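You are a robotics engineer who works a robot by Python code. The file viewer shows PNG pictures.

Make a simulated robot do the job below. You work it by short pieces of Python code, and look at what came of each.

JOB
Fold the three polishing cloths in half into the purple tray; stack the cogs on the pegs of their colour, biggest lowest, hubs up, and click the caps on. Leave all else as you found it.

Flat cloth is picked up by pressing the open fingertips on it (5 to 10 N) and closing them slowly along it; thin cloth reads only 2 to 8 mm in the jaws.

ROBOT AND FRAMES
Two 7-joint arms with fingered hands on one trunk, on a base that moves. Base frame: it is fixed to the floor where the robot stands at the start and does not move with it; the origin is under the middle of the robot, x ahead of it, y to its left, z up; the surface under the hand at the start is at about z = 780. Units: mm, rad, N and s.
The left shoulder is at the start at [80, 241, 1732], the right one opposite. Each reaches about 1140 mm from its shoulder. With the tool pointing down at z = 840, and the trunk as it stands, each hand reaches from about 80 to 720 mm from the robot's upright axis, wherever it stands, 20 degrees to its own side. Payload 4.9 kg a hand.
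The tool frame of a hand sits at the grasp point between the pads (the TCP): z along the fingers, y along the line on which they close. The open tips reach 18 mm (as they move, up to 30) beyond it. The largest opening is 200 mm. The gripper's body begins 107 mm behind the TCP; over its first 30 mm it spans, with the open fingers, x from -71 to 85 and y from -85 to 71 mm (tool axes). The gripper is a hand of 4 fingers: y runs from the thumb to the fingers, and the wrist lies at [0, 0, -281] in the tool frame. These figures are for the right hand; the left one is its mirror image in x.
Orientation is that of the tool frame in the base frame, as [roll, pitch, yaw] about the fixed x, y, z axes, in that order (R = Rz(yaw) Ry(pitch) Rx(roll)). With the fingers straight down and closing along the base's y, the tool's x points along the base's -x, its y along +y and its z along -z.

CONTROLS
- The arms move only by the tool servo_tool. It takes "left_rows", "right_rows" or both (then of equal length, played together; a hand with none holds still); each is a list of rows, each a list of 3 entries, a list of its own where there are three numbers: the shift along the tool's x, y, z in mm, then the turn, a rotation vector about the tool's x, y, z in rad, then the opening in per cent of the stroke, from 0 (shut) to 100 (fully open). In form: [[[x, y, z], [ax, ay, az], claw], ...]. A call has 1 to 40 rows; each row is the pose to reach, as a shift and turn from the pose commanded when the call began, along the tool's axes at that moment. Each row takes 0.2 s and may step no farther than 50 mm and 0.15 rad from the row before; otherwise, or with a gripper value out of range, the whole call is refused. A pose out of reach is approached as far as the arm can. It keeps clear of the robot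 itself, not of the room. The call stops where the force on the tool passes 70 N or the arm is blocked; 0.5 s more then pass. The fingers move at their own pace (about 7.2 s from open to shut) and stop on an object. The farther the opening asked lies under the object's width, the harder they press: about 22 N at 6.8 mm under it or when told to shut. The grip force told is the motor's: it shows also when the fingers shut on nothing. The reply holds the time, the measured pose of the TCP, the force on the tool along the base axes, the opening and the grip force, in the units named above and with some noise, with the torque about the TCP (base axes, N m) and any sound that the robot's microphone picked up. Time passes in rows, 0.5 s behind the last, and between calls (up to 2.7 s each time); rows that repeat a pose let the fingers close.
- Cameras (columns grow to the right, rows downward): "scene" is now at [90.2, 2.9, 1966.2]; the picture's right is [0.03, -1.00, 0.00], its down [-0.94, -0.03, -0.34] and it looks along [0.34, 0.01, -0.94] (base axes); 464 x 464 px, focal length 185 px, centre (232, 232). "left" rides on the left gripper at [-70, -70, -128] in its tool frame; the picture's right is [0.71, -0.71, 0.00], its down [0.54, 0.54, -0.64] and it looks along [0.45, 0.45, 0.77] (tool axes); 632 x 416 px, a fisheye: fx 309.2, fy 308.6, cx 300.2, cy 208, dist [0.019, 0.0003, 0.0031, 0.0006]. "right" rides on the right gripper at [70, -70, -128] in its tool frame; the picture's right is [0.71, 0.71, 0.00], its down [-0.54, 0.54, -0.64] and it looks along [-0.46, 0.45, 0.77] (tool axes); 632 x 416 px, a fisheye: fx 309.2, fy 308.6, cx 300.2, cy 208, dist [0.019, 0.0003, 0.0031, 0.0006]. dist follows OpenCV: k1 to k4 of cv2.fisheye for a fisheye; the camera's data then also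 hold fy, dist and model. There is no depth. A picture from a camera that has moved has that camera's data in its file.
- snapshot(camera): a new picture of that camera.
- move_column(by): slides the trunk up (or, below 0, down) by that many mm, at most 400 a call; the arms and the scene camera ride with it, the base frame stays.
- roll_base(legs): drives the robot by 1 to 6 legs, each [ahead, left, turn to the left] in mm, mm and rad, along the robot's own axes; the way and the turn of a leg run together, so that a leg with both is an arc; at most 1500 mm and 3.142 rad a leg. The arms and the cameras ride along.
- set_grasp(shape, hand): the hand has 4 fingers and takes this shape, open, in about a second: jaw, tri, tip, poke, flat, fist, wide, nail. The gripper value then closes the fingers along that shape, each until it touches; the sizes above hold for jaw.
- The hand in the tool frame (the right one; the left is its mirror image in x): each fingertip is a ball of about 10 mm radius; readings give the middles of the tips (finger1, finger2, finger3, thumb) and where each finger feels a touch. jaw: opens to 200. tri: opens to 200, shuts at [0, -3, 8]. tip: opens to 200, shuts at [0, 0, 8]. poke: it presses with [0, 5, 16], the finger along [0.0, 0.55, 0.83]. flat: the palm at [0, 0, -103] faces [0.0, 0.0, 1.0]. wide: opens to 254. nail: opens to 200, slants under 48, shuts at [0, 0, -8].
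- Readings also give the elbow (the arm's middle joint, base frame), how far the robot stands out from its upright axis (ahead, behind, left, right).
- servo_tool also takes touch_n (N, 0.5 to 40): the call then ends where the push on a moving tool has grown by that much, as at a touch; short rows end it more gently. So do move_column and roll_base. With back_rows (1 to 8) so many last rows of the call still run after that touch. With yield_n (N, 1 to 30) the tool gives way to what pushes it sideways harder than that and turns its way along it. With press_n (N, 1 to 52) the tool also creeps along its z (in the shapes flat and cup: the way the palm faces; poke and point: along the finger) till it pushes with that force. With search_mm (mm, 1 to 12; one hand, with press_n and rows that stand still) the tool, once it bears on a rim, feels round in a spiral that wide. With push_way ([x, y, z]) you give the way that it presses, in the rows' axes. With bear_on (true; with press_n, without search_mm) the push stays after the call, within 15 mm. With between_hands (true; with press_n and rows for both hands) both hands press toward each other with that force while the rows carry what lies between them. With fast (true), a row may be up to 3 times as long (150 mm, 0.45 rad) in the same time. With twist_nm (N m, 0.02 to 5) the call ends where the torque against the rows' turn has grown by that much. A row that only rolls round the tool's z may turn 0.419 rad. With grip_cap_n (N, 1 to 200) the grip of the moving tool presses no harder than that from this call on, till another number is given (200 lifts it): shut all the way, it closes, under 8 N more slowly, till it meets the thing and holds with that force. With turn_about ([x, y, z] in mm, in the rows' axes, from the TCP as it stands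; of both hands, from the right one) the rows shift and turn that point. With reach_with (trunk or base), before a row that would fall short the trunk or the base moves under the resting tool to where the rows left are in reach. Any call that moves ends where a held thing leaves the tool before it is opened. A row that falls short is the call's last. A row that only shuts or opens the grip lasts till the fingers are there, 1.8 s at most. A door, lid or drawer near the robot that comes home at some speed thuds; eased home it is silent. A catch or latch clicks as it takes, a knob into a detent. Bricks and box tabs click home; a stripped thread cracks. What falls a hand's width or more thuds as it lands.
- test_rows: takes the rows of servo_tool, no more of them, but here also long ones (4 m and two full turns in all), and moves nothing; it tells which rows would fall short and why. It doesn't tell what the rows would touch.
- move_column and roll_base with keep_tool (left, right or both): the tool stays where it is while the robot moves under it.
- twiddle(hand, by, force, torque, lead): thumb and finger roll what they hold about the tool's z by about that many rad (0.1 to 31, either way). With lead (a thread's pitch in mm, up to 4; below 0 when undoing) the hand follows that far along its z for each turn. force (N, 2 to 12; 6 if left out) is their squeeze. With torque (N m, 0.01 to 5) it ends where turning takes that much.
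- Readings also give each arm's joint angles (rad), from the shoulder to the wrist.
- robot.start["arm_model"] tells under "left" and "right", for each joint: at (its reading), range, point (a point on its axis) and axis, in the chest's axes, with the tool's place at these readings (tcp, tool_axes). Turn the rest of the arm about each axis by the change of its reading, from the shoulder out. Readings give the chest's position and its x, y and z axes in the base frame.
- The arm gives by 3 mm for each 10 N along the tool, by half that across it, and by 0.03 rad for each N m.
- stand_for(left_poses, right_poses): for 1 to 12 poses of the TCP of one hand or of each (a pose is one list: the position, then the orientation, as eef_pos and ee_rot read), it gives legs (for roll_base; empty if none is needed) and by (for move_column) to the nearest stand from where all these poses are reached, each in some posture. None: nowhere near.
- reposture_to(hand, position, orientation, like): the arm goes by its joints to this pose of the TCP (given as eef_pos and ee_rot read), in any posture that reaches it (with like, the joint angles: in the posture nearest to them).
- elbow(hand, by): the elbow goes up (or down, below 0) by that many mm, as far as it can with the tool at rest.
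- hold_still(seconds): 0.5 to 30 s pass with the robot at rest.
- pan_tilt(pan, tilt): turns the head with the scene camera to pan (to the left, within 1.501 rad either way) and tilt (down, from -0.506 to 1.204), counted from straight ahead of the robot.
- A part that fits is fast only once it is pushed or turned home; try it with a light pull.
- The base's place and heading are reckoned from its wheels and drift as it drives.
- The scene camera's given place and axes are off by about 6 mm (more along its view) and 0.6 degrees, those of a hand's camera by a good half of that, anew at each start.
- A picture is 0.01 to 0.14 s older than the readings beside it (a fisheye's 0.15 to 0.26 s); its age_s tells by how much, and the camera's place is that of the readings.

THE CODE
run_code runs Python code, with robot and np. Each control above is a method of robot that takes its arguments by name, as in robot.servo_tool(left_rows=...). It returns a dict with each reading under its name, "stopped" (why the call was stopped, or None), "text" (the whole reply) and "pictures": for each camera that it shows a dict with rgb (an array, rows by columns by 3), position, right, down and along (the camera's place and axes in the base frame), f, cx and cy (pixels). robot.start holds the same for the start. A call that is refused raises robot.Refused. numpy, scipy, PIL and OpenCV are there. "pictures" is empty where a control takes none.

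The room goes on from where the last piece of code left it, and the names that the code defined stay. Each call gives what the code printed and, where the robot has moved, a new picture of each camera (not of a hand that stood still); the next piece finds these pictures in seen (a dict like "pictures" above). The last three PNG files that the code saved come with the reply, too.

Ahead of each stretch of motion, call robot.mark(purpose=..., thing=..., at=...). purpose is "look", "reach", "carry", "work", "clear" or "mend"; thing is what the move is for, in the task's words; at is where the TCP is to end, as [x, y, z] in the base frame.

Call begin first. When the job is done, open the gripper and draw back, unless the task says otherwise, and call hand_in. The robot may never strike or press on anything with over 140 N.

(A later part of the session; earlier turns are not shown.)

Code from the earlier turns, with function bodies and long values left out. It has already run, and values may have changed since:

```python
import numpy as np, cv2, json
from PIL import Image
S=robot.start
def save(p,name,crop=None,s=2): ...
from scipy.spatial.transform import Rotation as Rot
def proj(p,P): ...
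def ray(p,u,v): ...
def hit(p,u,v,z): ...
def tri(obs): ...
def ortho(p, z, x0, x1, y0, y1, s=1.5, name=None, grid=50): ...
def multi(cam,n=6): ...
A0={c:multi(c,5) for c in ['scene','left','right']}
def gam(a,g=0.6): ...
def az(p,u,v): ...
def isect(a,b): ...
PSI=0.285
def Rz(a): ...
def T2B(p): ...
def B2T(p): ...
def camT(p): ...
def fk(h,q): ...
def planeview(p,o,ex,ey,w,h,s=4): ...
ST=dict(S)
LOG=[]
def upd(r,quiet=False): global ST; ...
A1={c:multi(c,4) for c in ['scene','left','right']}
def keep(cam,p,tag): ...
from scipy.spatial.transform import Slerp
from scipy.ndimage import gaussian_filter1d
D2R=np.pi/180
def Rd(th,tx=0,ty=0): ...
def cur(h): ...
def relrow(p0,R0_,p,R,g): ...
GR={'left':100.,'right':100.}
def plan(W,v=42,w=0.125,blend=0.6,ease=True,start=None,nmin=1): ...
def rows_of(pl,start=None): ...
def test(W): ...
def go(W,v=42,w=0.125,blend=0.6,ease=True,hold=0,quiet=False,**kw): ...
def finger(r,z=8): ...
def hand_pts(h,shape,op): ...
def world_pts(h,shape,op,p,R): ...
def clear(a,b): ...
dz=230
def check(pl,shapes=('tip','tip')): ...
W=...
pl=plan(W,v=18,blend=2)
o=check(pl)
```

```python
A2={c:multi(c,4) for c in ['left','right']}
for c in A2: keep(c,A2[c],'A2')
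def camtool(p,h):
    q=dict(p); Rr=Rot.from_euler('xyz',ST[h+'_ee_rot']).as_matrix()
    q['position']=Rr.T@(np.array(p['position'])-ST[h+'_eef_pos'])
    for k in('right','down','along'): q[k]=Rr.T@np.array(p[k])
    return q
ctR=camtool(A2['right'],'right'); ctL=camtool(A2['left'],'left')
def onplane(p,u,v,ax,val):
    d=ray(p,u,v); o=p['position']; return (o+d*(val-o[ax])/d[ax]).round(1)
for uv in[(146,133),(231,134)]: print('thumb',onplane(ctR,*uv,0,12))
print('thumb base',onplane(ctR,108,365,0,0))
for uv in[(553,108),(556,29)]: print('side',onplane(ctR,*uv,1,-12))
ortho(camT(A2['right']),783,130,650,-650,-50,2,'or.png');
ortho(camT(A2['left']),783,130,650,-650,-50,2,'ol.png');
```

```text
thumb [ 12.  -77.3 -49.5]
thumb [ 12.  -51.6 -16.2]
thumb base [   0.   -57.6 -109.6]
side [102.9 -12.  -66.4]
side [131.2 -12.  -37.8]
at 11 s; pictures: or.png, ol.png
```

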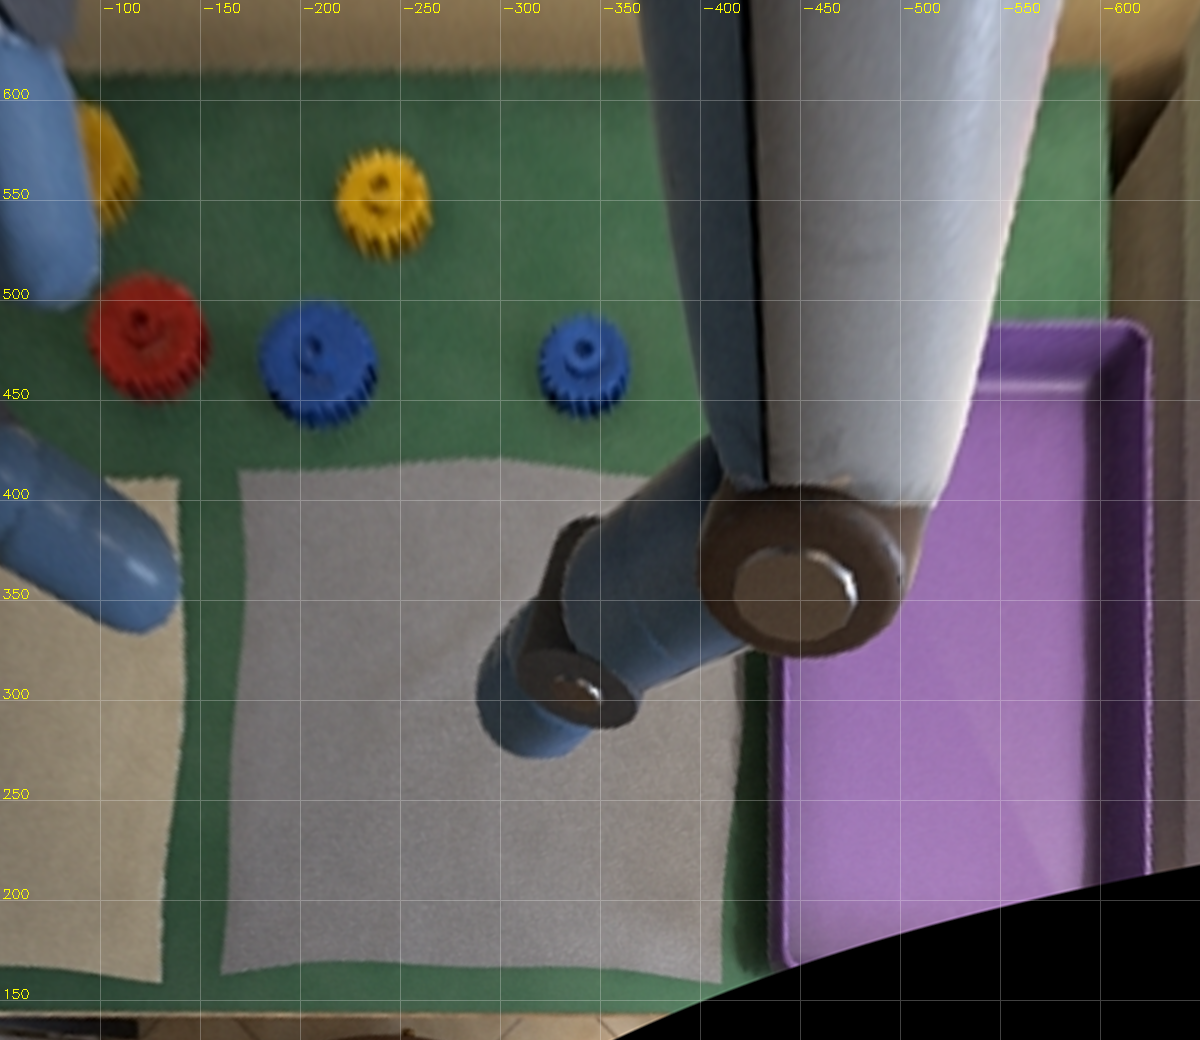

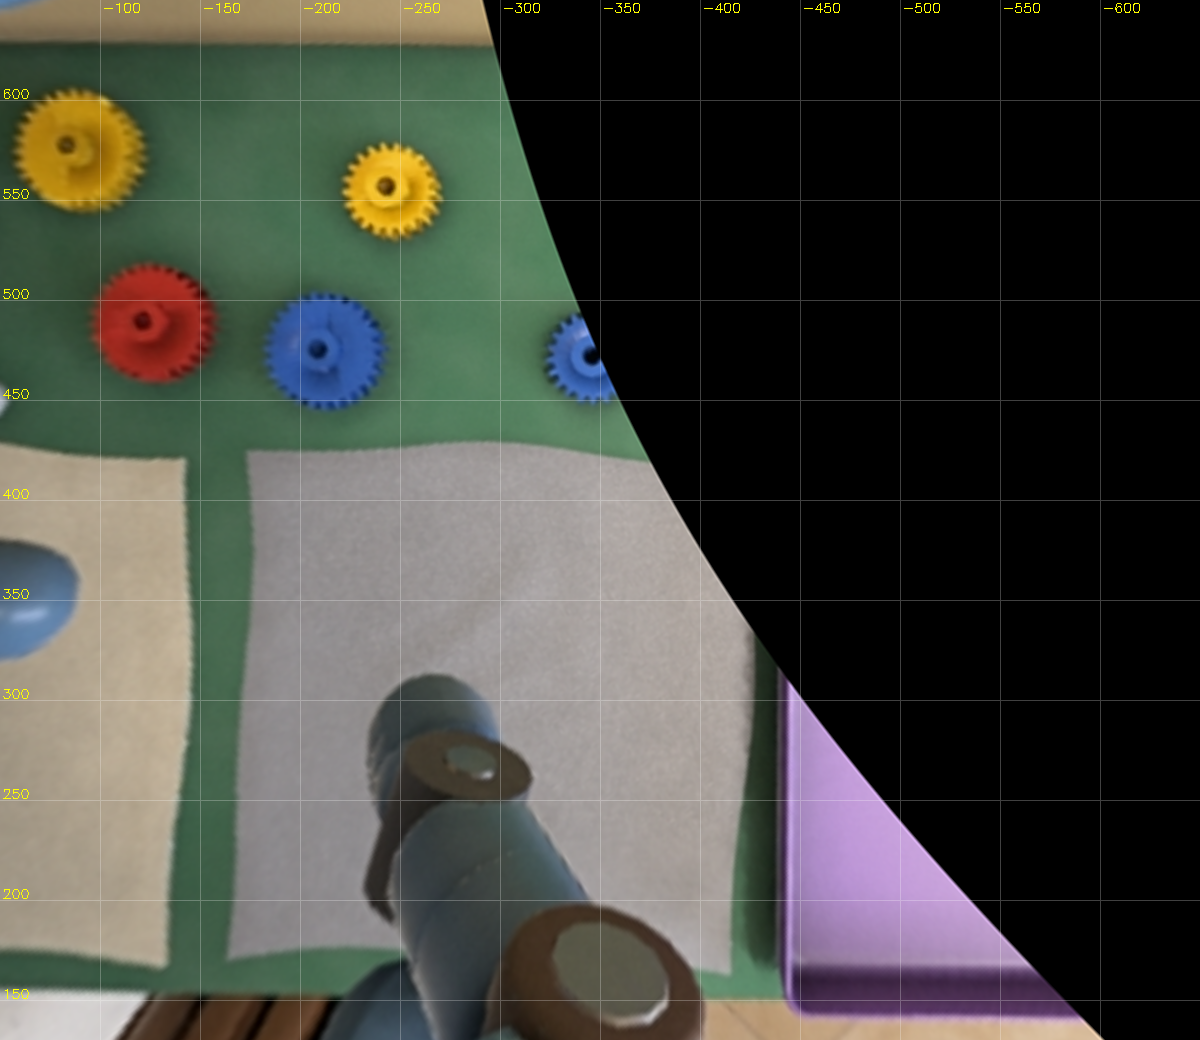

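```python
def finger(r,z=8):
    b=np.array([57,-112.])
    if r>125: return [b,np.array([103,-66.]),np.array([131,-38.]),np.array([145,-12.5])]
    xs=[10,39,110]
    return [b,np.array([np.interp(r,xs,[66,77.3,96.5]),np.interp(r,xs,[-47,-49.5,-61])]),np.array([np.interp(r,xs,[28,51.6,109]),np.interp(r,xs,[-14,-16.2,-22])]),np.array([r,z])]
r=upd(robot.move_column(by=-180))
W={'left':[([387,-296,808],Rd(-18),30)],'right':[([198,-289,808],Rd(-18),30)]}
r=go(W,v=15)
def still(hs,gs): return {h+'_rows':[[[0,0,0],[0,0,0],float(g)] for g in gs] for h in hs}
r=upd(robot.servo_tool(**still(('left','right'),[30]*7),press_n=7)); print(r['text'])
```

```text
t=13.4 stopped=None
 left T[ 386.7 -292.6  835.9] F[ 0.1  0.7 -0.3] open 59.2 grip 0.2
 right T[ 196.4 -288.9  835.6] F[-0.2  0.5  0.6] open 58.1 grip 0.1
t=14.7 stopped=None
 left T[ 387.3 -295.8  807.8] F[1.  0.5 1.3] open 59.2 grip 0.0
 right T[ 198.9 -288.5  807.9] F[ 0.6 -0.4  0.5] open 58.1 grip 0.1
t=16.3 stopped=None
 left T[ 387.5 -296.2  800.3] F[0.2 0.7 1.1] open 59.2 grip 0.0
 right T[ 198.8 -288.8  799.6] F[-2.  -1.1  6.8] open 60.9 grip 0.0
time_s: 16.3
left_eef_pos: [455.1, -175.3, 800.3]
left_ee_rot: [3.138, -0.002, 3.108]
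left_ft_force: [0.0, 0.7, 1.1]
left_mean force: [-0.11, 0.54, 1.42]
left_ft_torque: [0.0, 0.09, 0.17]
left_opening: 59.2
left_gripper_force: 0.0
left_shape: tip
left_fingertips: [[-145.5, -0.1, -13.2], [-0.5, 39.8, 8.6], [143.5, -0.2, -10.6], [0.3, -39.5, 7.7]]
left_joint angles: [-0.154, 0.223, -0.506, 1.374, 0.106, -1.571, 2.187]
left_elbow: [122.0, 71.1, 1124.0]
right_eef_pos: [272.0, -221.2, 799.6]
right_ee_rot: [-3.138, 0.003, 3.108]
right_ft_force: [-1.6, -1.6, 6.8]
right_mean force: [-0.51, -0.12, 2.81]
right_ft_torque: [-0.01, 0.09, 0.07]
right_opening: 60.9
right_gripper_force: 0.0
right_shape: tip
right_fingertips: [[146.2, -0.2, -13.0], [-0.4, 38.6, 8.1], [-145.8, 0.4, -13.1], [0.2, -39.6, 7.6]]
right_joint angles: [-0.394, -0.316, -0.075, 1.906, -0.028, -1.588, -1.073]
right_elbow: [-100.0, -406.0, 1114.0]
left joints allow a turn about the tool's z of: [6.109, -0.873]
right joints allow a turn about the tool's z of: [2.618, -2.094]
trunk travel left (down, up): [-570.0, 270.0]
robot x, y, heading: [-88.0, -129.9, 0.0]
stands out: [700.0, 300.0, 330.0, 350.0]
chest position: [-84.3, -130.3, 1551.9]
chest axes: [[1.0, -0.0005, -0.0019], [0.0005, 1.0, 0.0004], [0.0019, -0.0004, 1.0]]
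head pan, tilt: [0.031, 1.22]
at 16 s; pictures: scene, right, left
```

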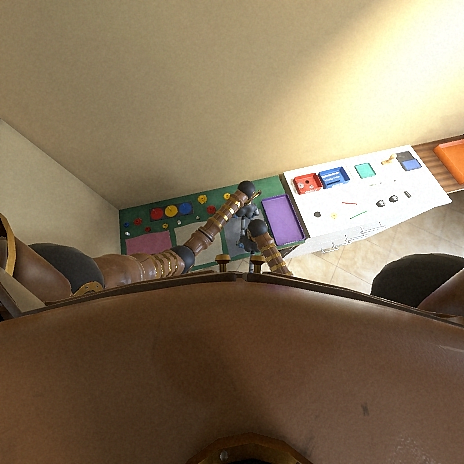

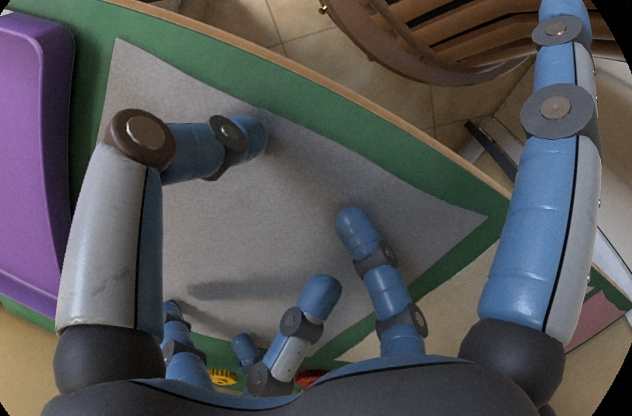

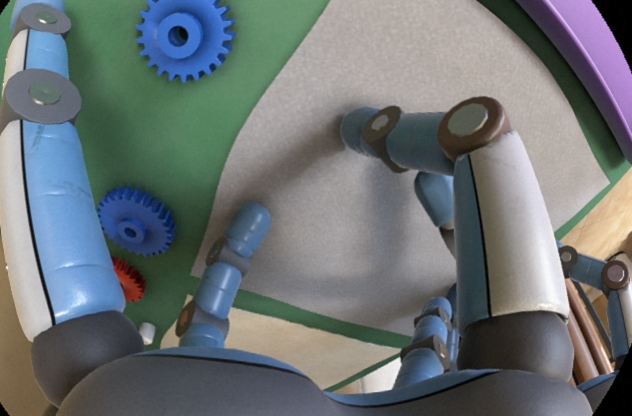

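```python
A3={c:multi(c,3) for c in ['left','right']}
for c in A3: keep(c,A3[c],'A3')
robot.mark(purpose='work',thing='grey polishing cloth: pinch up its middle line',at=T2B([387,-296,799]).tolist())
gs=[30]*4+list(np.arange(28,7,-2.))+[0,0,0]
r=upd(robot.servo_tool(**still(('left','right'),gs),press_n=7)); print(r['left_fingertips'],r['right_fingertips'])
print([l for l in r['text'].split('\n') if 'touch' in l or 'sound' in l])
```

```text
t=20.5 stopped=stopped in row 11 (left hand): the held thing left the tool; the commanded pose is now the measured one
 left T[ 388.3 -295.1  796.2] F[-1.3  1.9 10. ] open 27.9 grip 0.1
 right T[ 200.4 -286.3  799.2] F[-0.3  1.4  6. ] open 36.7 grip 0.0
[[-145.8, 0.2, -12.5], [0.3, 19.9, 4.5], [146.0, 0.3, -12.3], [0.0, -19.5, 4.6]] [[141.3, -0.2, -9.0], [0.1, 28.3, 8.0], [-145.8, 0.4, -13.1], [-0.1, -26.3, 8.2]]
['left_touch: [-, -, -, [2.1, -18.2, 16.2]]']
at 21 s; pictures: scene, right, left
```

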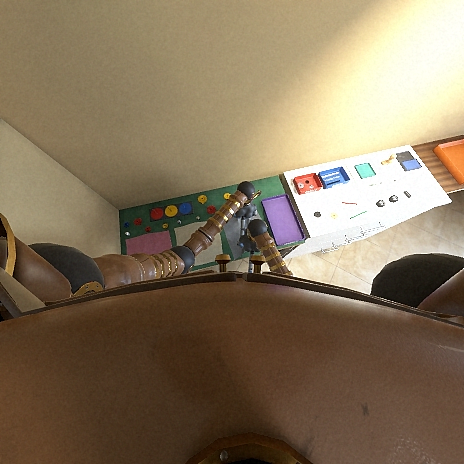

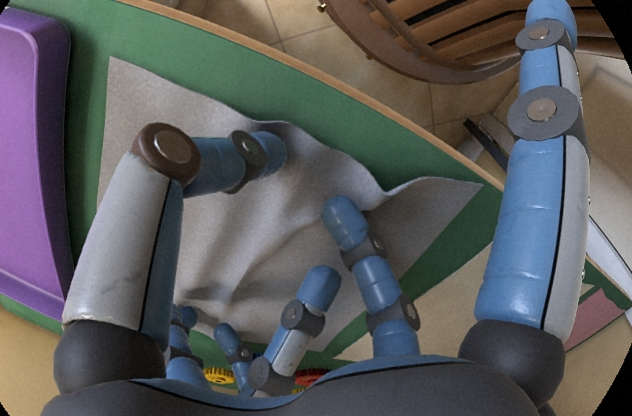

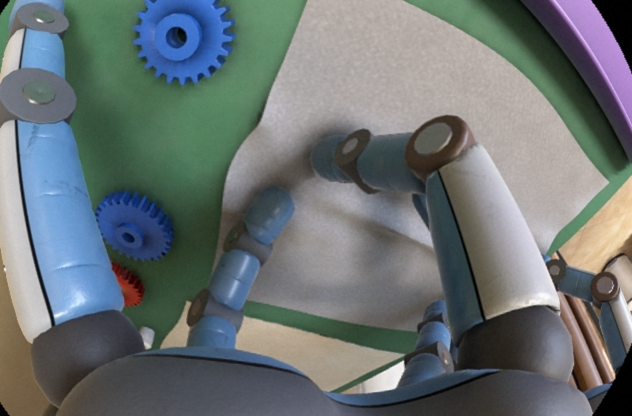

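```python
print(r['text'])
B={c:multi(c,3) for c in ['left','right']}
save(gam(B['right']['rgb'],.7),'r.png',(60,20,520,400),3.2)
save(gam(B['left']['rgb'],.8),'l.png',(160,0,632,380),3.2)
```

```text
time_s: 20.5
left_eef_pos: [455.6, -174.0, 796.2]
left_ee_rot: [-3.142, 0.004, 3.108]
left_ft_force: [-1.8, 1.5, 10.0]
left_mean force: [-0.47, 0.35, 5.26]
left_ft_torque: [-0.08, -0.19, -0.01]
left_opening: 27.9
left_gripper_force: 0.1
left_shape: tip
left_fingertips: [[-145.8, 0.2, -12.5], [0.3, 19.9, 4.5], [146.0, 0.3, -12.3], [0.0, -19.5, 4.6]]
left_touch: [-, -, -, [2.1, -18.2, 16.2]]
left_joint angles: [-0.154, 0.22, -0.504, 1.365, 0.105, -1.555, 2.183]
left_elbow: [121.0, 71.0, 1124.0]
right_eef_pos: [272.8, -218.4, 799.2]
right_ee_rot: [3.14, 0.005, 3.11]
right_ft_force: [-0.7, 1.3, 6.0]
right_mean force: [-1.1, -1.05, 5.89]
right_ft_torque: [0.04, -0.06, -0.02]
right_opening: 36.7
right_gripper_force: 0.0
right_shape: tip
right_fingertips: [[141.3, -0.2, -9.0], [0.1, 28.3, 8.0], [-145.8, 0.4, -13.1], [-0.1, -26.3, 8.2]]
right_joint angles: [-0.394, -0.312, -0.075, 1.902, -0.026, -1.585, -1.073]
right_elbow: [-99.0, -405.0, 1114.0]
left joints allow a turn about the tool's z of: [6.109, -0.873]
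right joints allow a turn about the tool's z of: [2.618, -2.094]
trunk travel left (down, up): [-569.0, 271.0]
robot x, y, heading: [-88.0, -129.8, 0.0]
stands out: [700.0, 300.0, 330.0, 350.0]
chest position: [-85.0, -129.7, 1552.0]
chest axes: [[1.0, -0.0003, -0.0014], [0.0003, 1.0, 0.0001], [0.0014, -0.0001, 1.0]]
head pan, tilt: [0.031, 1.22]
stopped in row 11 (left hand): the held thing left the tool; the commanded pose is now the measured one
at 22 s; pictures: r.png, l.png
```

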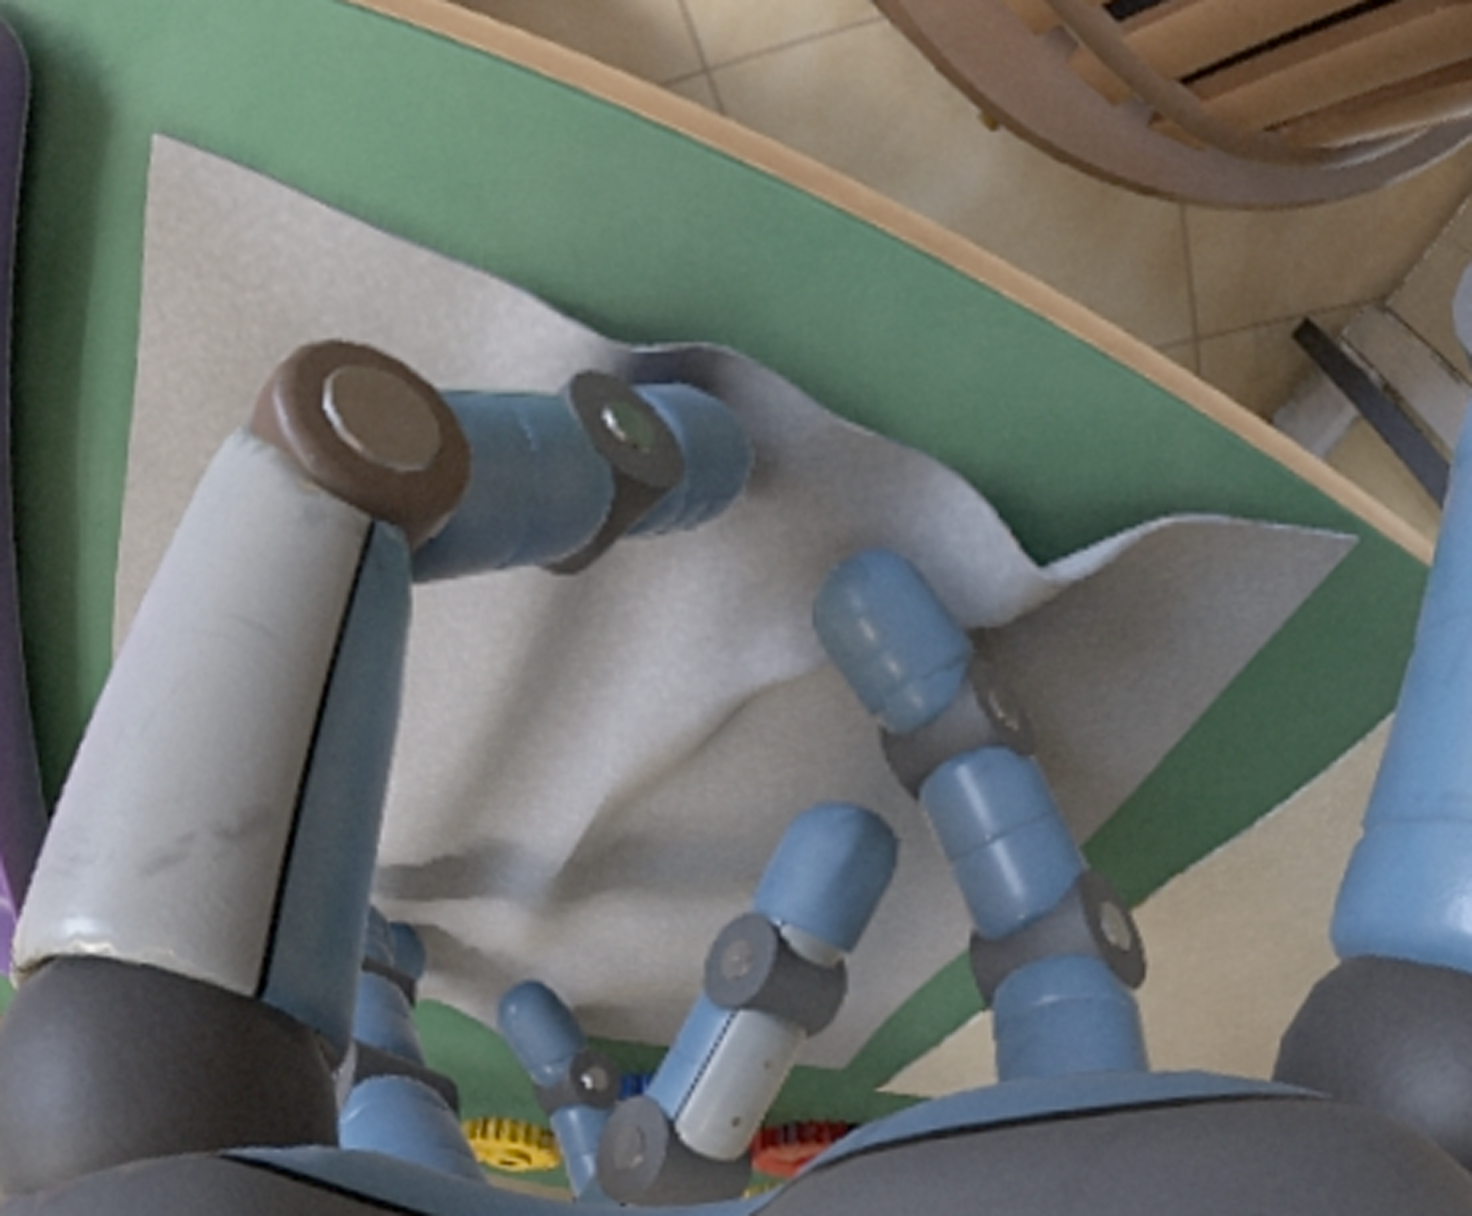

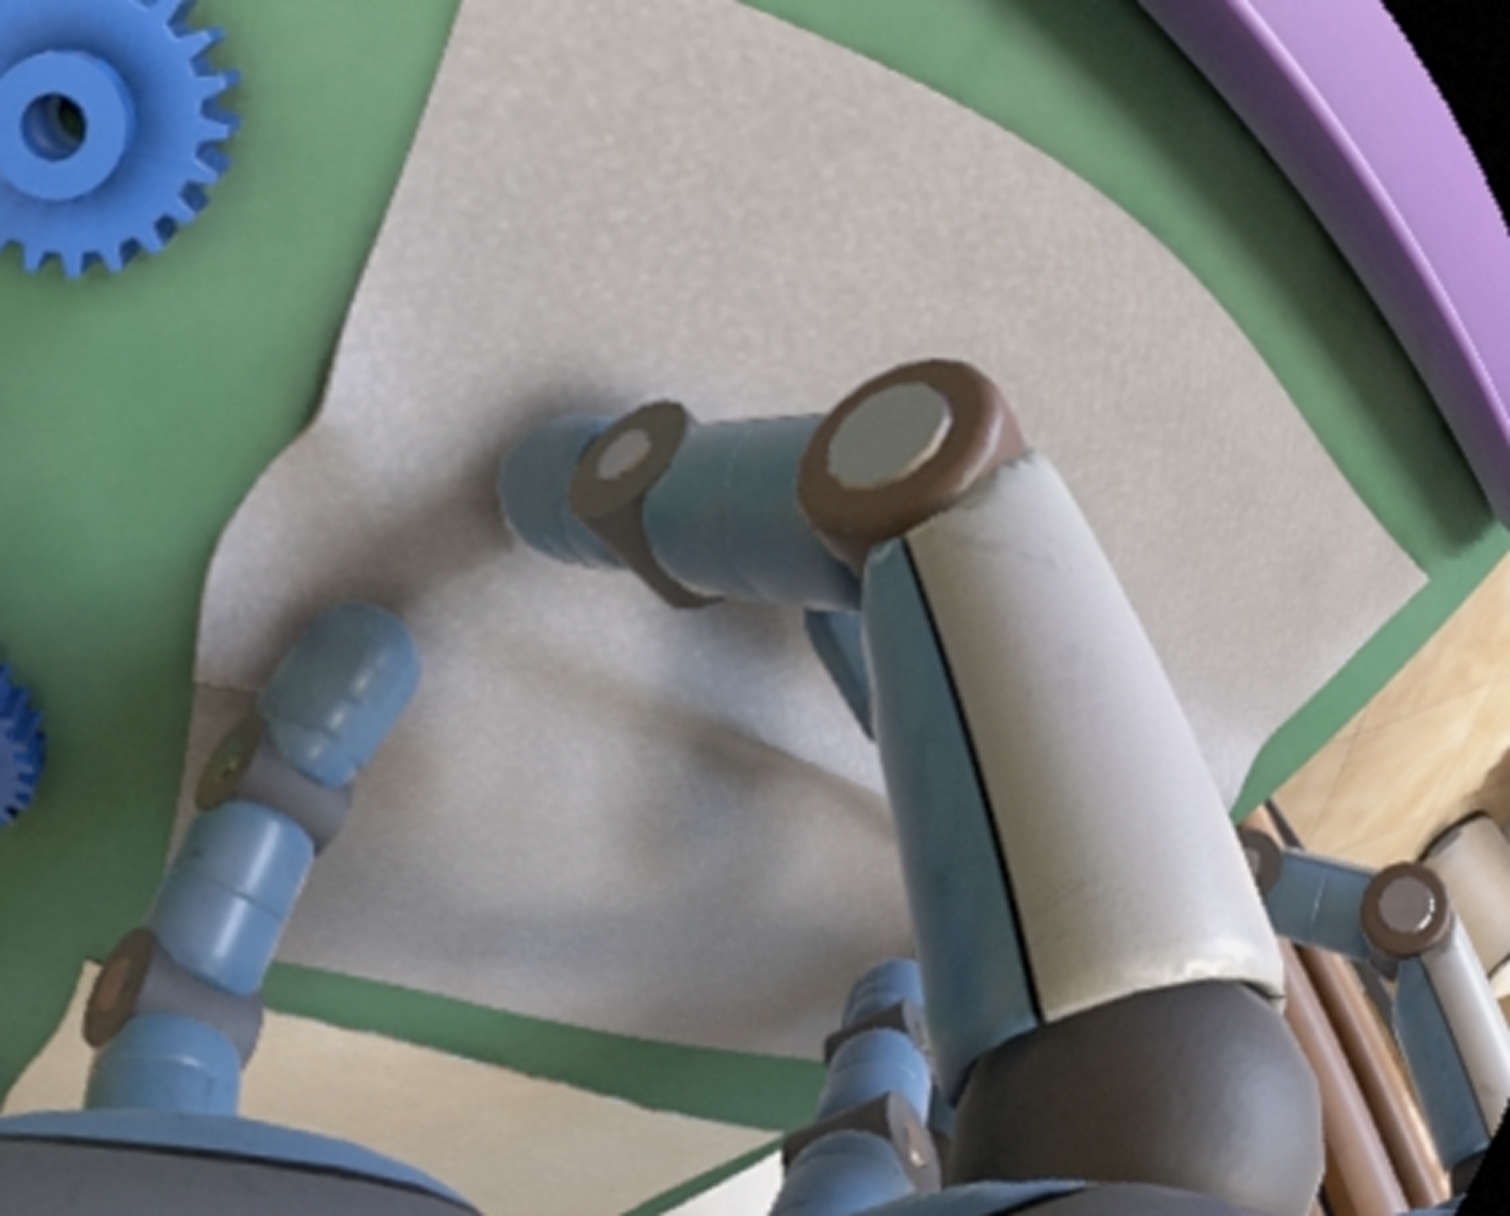

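```python
kw={'left_rows':[[[0,0,0],[0,0,0],float(g)] for g in [12,10,8,6,0,0,0,0,0]],'right_rows':[[[0,0,0],[0,0,0],float(g)] for g in [15,12,9,6,0,0,0,0,0]]}
r=upd(robot.servo_tool(**kw,press_n=7)); print(r['left_fingertips'],r['right_fingertips'])
def extra(r): print([l for l in r['text'].split('\n') if 'touch' in l or 'sound' in l or 'heard' in l or 'short' in l or 'click' in l or 'felt' in l])
extra(r)
B={c:multi(c,3) for c in ['left','right']}
save(gam(B['right']['rgb'],.7),'r.png',(60,20,520,400),3.2)
save(gam(B['left']['rgb'],.8),'l.png',(160,0,632,380),3.2)
```

```text
t=22.8 stopped=stopped in row 2 (left hand): the held thing left the tool; the commanded pose is now the measured one
 left T[ 387.3 -295.1  795.7] F[-0.3 -0.2  0.5] open 15.6 grip 20.6
 right T[ 200.2 -287.2  799.3] F[ 0.1 -0.6 -1.9] open 22.1 grip 18.5
[[-141.2, -0.5, -9.0], [0.5, 5.0, 1.2], [139.5, 0.6, -8.1], [0.3, -11.5, 3.0]] [[134.0, 0.3, -4.3], [-0.5, 5.2, -2.2], [-134.3, -0.4, -4.1], [-0.1, -10.1, 1.9]]
[]
at 24 s; pictures: scene, right, left, r.png, l.png
```

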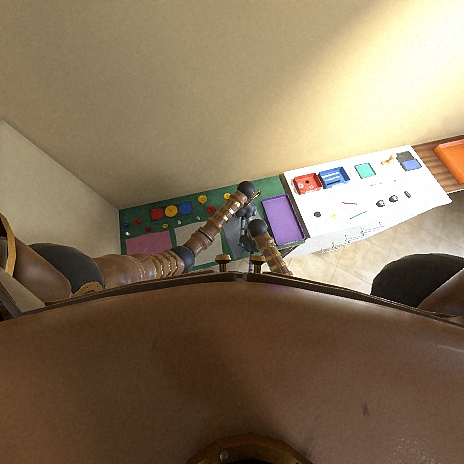

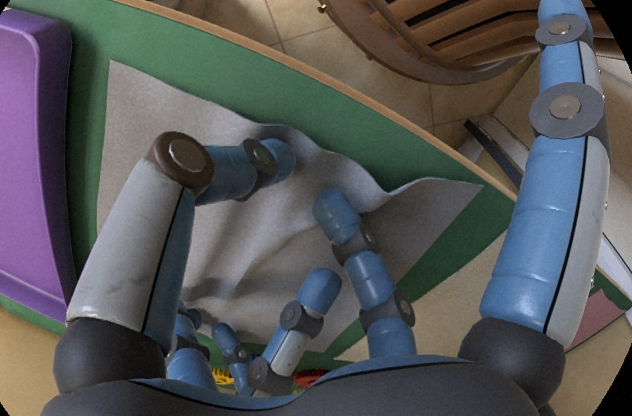

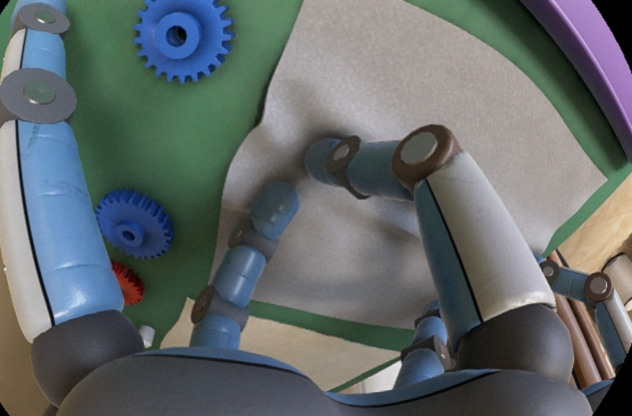

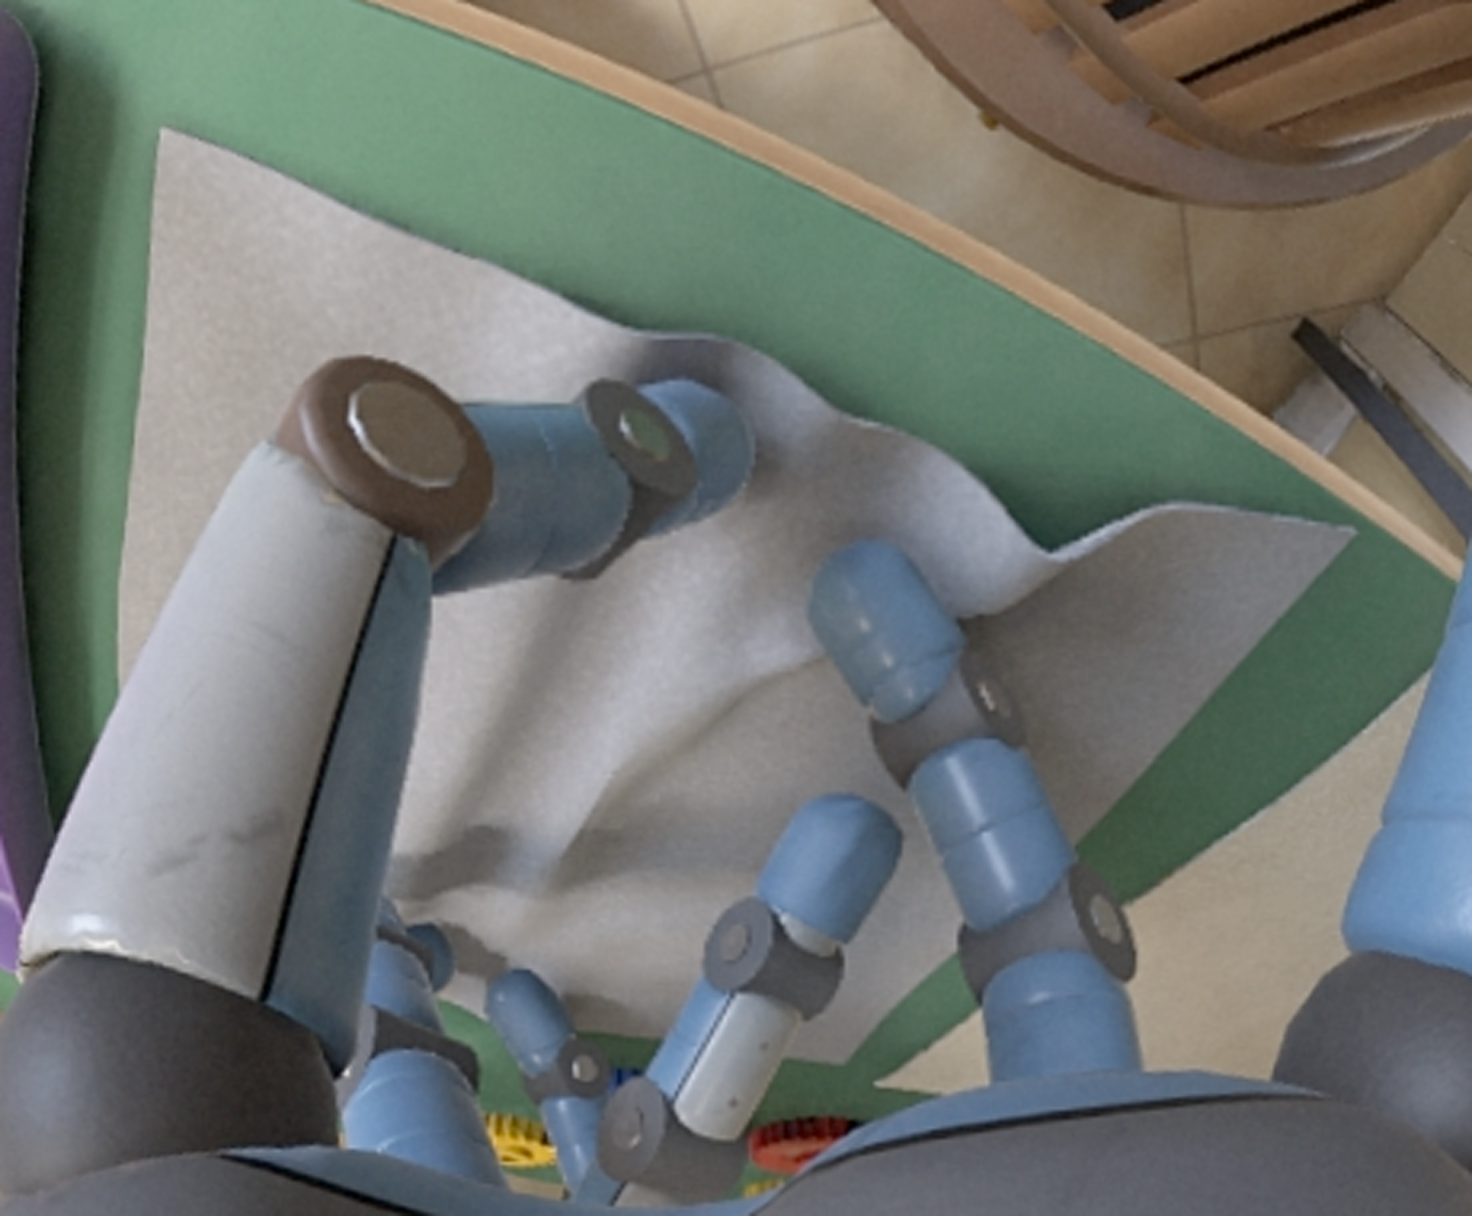

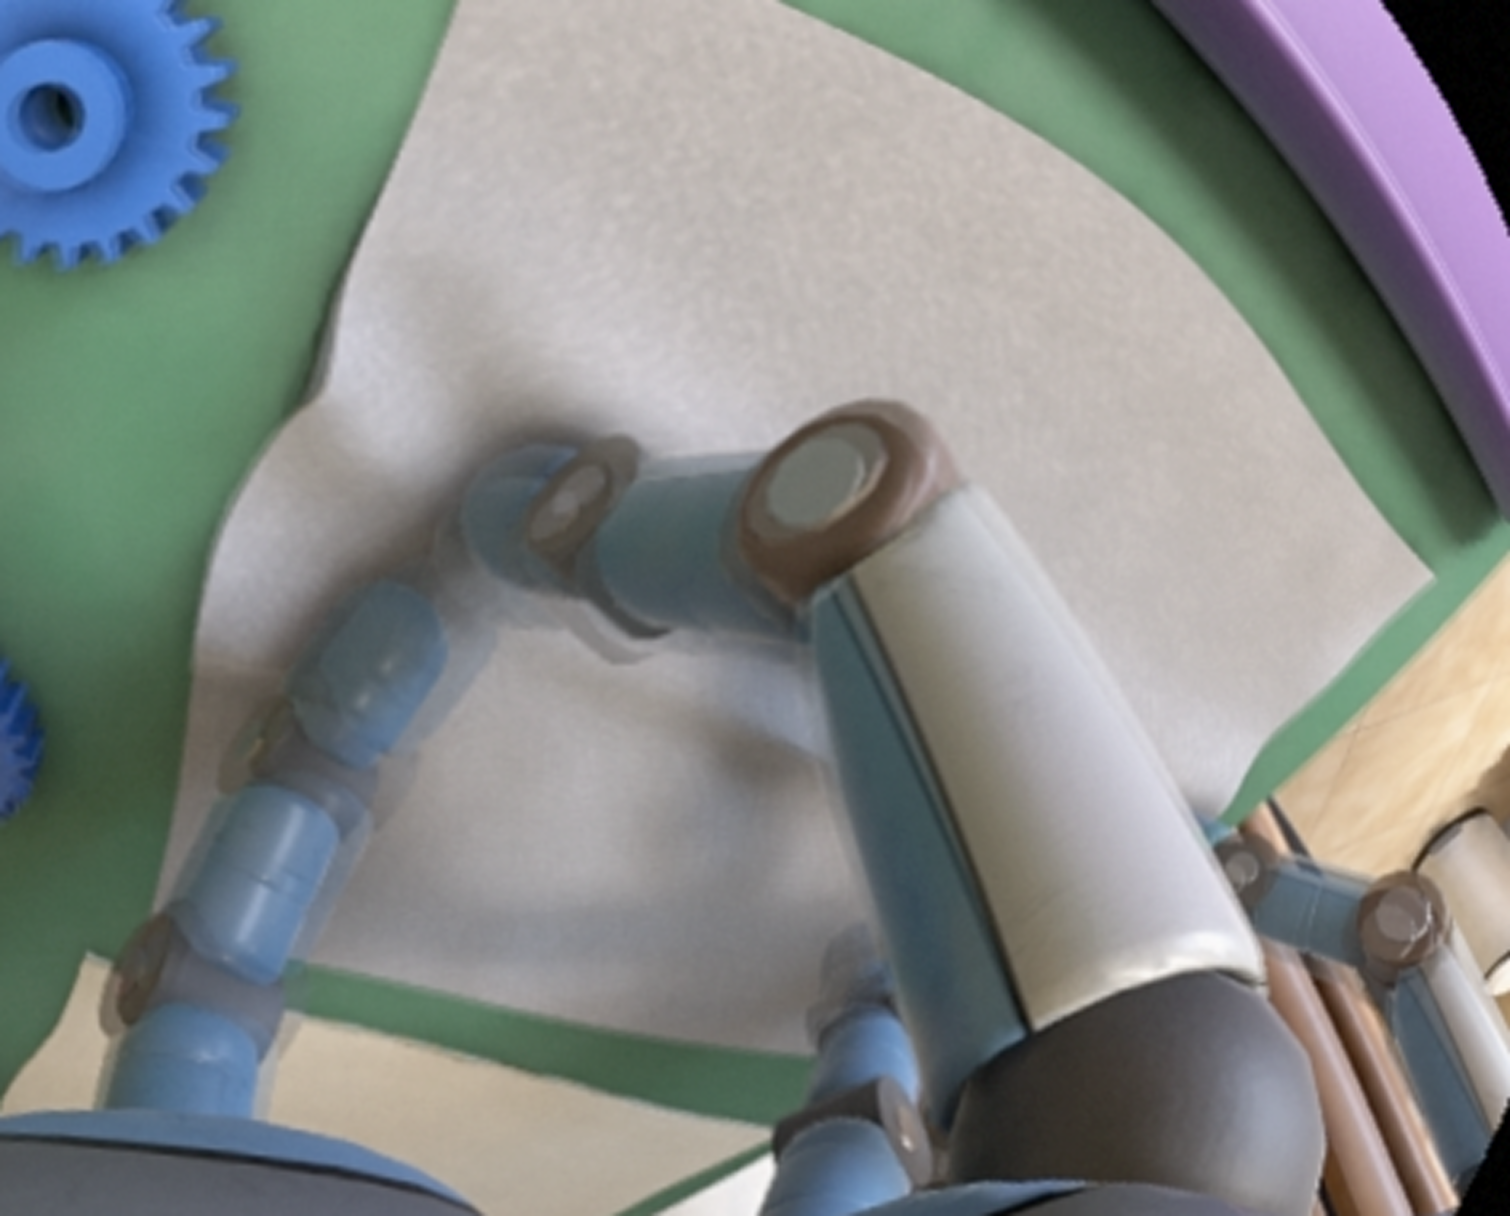

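```python
r=robot.snapshot(camera='left'); print(r['text'])
r=upd(robot.hold_still(seconds=0.5)); print(r['text'])
B={c:robot.snapshot(camera=c)['pictures'][c] for c in ['left','right']}
save(gam(B['right']['rgb'],.7),'r.png',(160,60,440,320),5)
save(gam(B['left']['rgb'],.8),'l.png',(180,60,460,320),5)
```

```text
taken
t=24.2 stopped=None
 left T[ 388.  -294.7  798.7] F[0.2 2.5 8.2] open 20.1 grip 0.0
 right T[ 200.3 -287.1  799.8] F[ 0.5 -0.5  0. ] open 24.5 grip 0.0
time_s: 24.2
left_eef_pos: [455.2, -173.7, 798.7]
left_ee_rot: [3.14, 0.002, 3.108]
left_ft_force: [-0.5, 2.5, 8.2]
left_mean force: [-0.4, 2.57, 7.67]
left_ft_torque: [-0.05, 0.08, -0.02]
left_opening: 20.1
left_gripper_force: 0.0
left_shape: tip
left_fingertips: [[-146.5, -0.1, -12.7], [-0.6, 17.7, 7.5], [143.9, -0.3, -11.4], [-0.2, -18.6, 6.9]]
left_touch: [-, -, -, [1.4, -18.6, 18.6]]
left_joint angles: [-0.154, 0.22, -0.504, 1.374, 0.103, -1.564, 2.183]
left_elbow: [121.0, 71.0, 1123.0]
right_eef_pos: [272.9, -219.2, 799.8]
right_ee_rot: [-3.142, 0.003, 3.108]
right_ft_force: [0.6, -0.3, 0.0]
right_mean force: [0.48, -0.39, -0.18]
right_ft_torque: [0.01, 0.03, -0.1]
right_opening: 24.5
right_gripper_force: 0.0
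right_shape: tip
right_fingertips: [[145.7, -0.5, -13.3], [0.4, 21.0, 8.1], [-142.3, -0.2, -9.2], [0.2, -22.3, 8.1]]
right_joint angles: [-0.394, -0.312, -0.075, 1.904, -0.024, -1.588, -1.073]
right_elbow: [-99.0, -405.0, 1114.0]
trunk travel left (down, up): [-570.0, 270.0]
robot x, y, heading: [-88.0, -129.9, 0.0]
stands out: [700.0, 300.0, 330.0, 350.0]
chest position: [-84.6, -130.0, 1551.9]
chest axes: [[1.0, -0.0004, -0.0017], [0.0004, 1.0, 0.0002], [0.0017, -0.0002, 1.0]]
head pan, tilt: [0.031, 1.22]
at 24 s; pictures: scene, r.png, l.png
```

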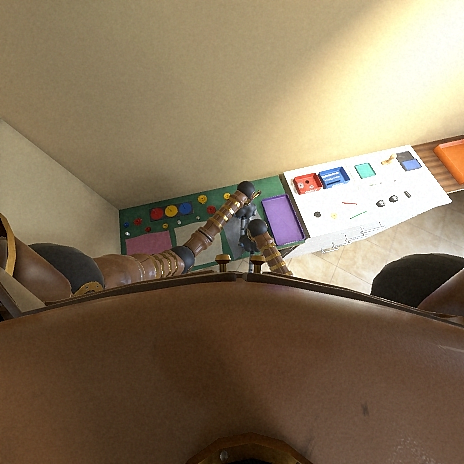

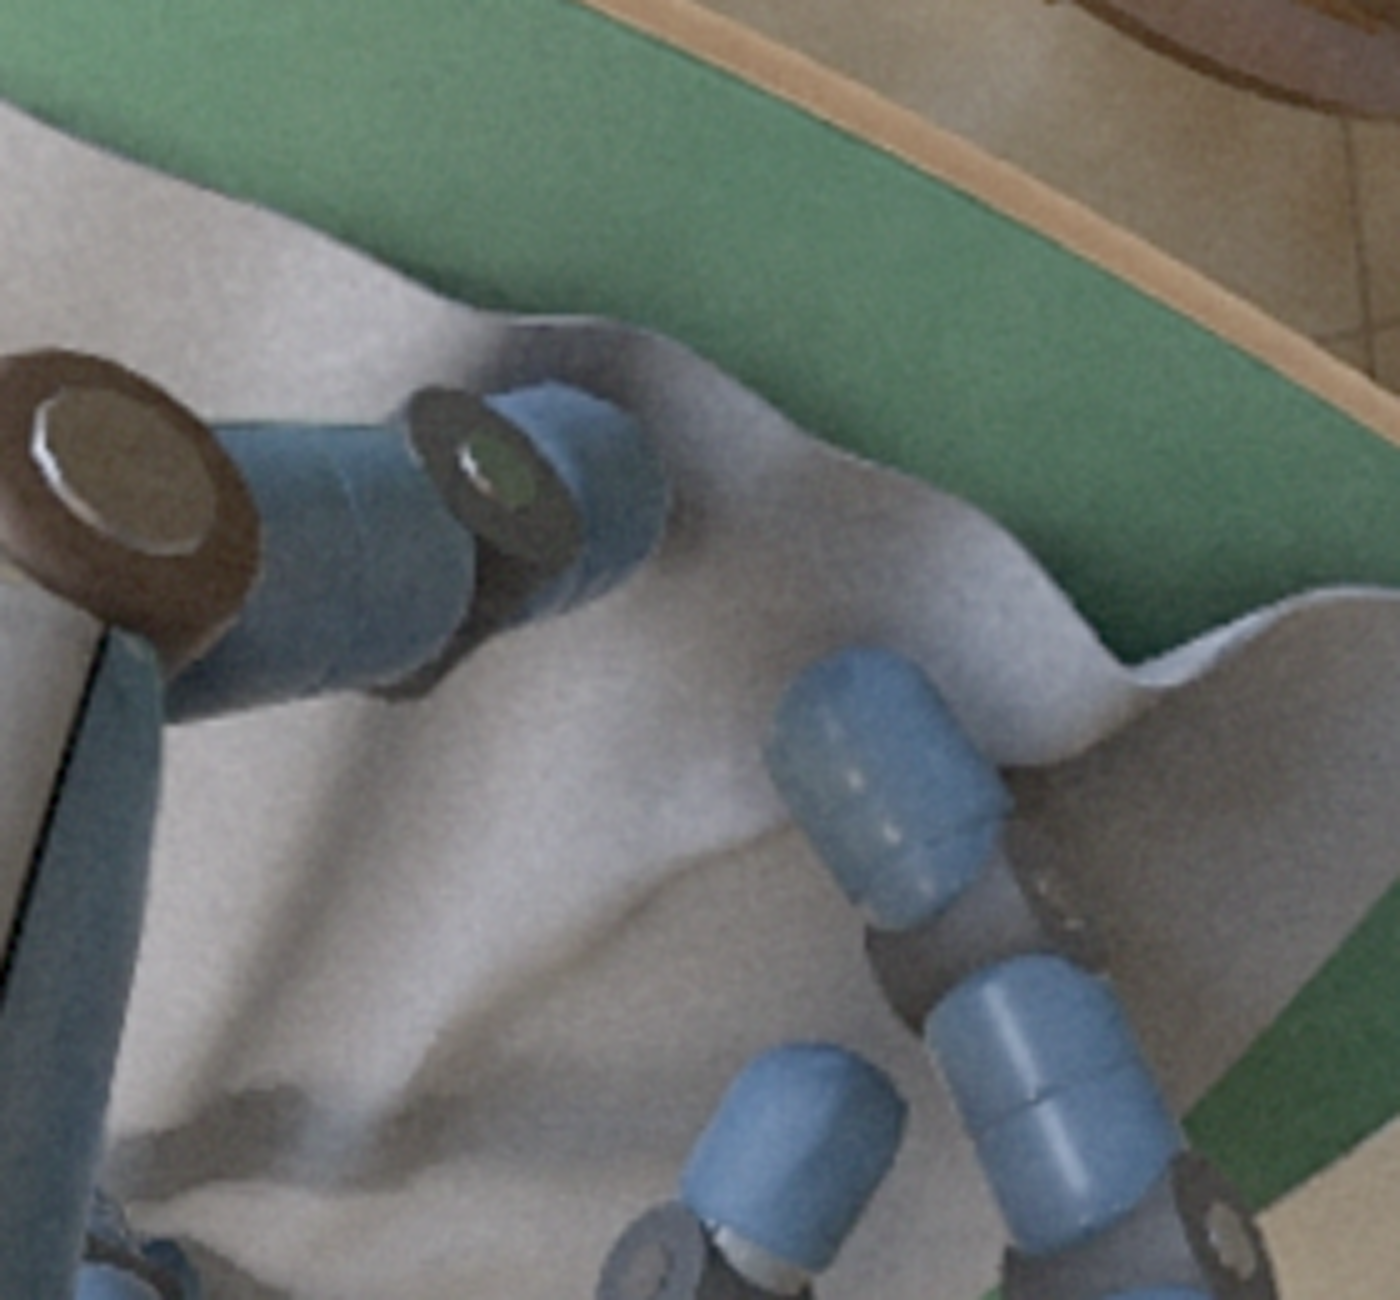

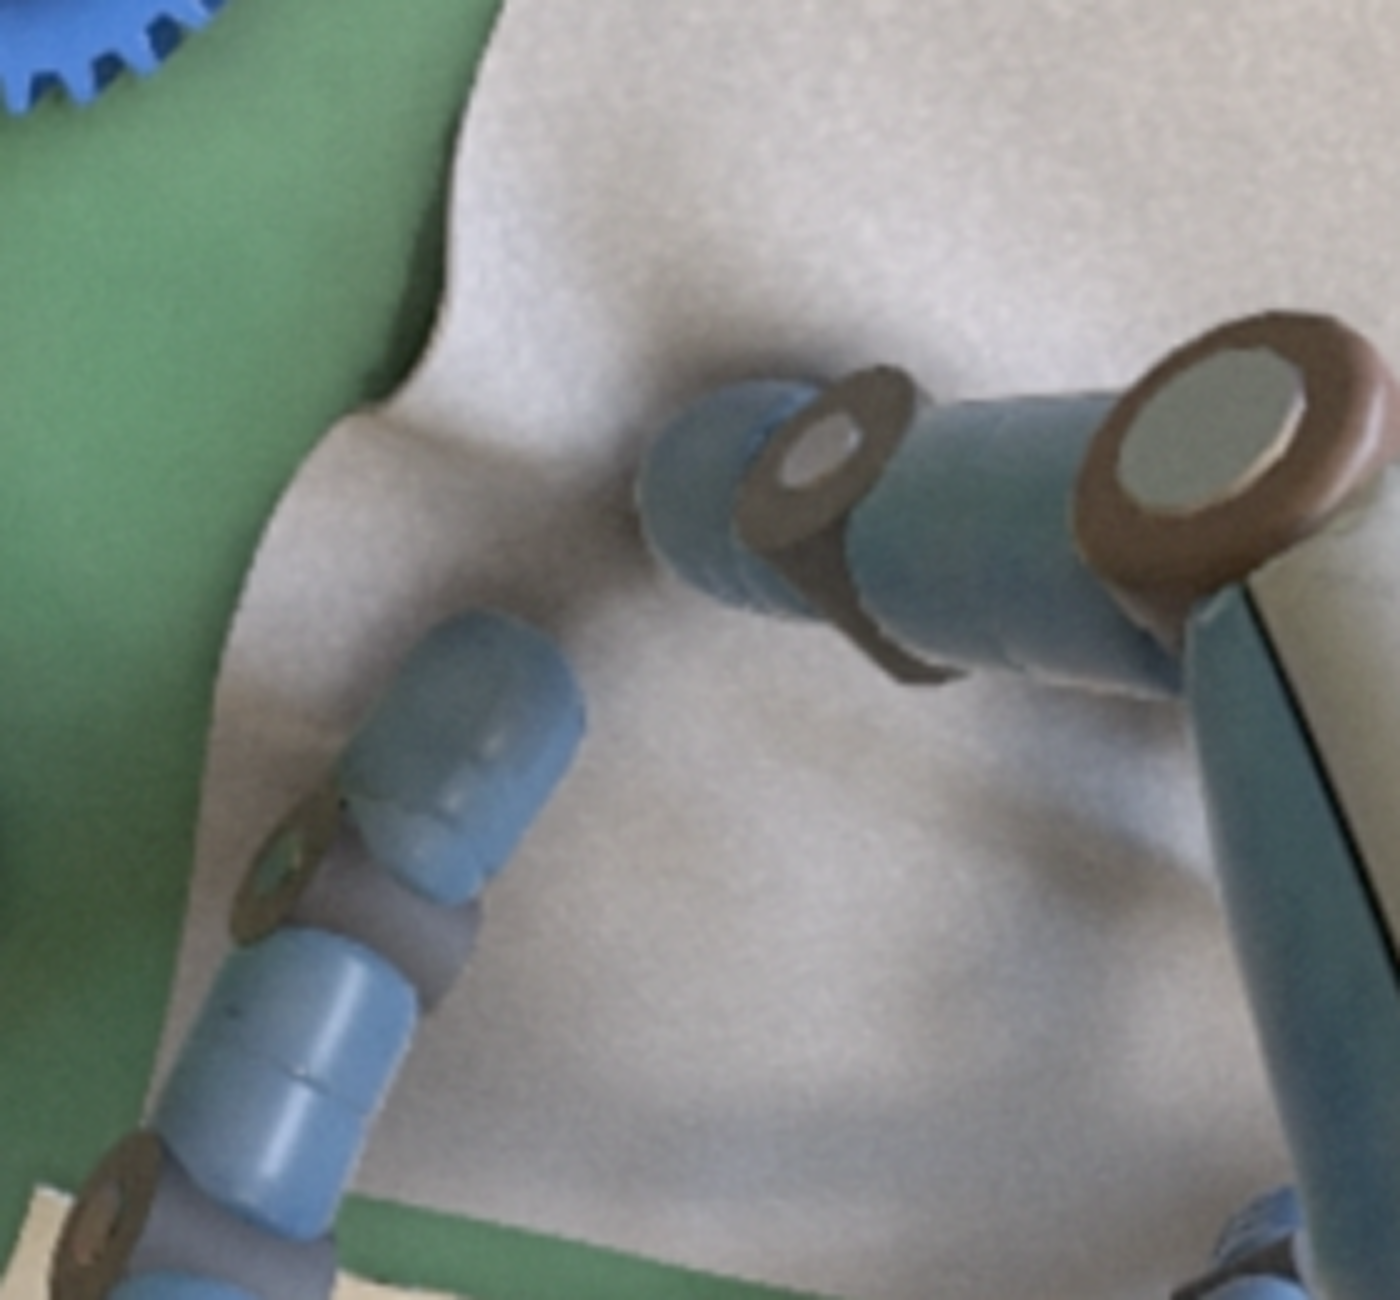

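```python
B={c:multi(c,3) for c in ['left','right']}
a=ortho(camT(B['right']),782,140,450,-440,-140,2.5); b=ortho(camT(B['left']),782,140,450,-440,-140,2.5)
Image.fromarray(gam(np.hstack([a,b]),.75)).save('o.png')
a=ortho(camT(A3['right']),782,140,450,-440,-140,2.5); b=ortho(camT(A3['left']),782,140,450,-440,-140,2.5)
Image.fromarray(gam(np.hstack([a,b]),.75)).save('o0.png')
```

```text
at 24 s; pictures: o.png, o0.png
```

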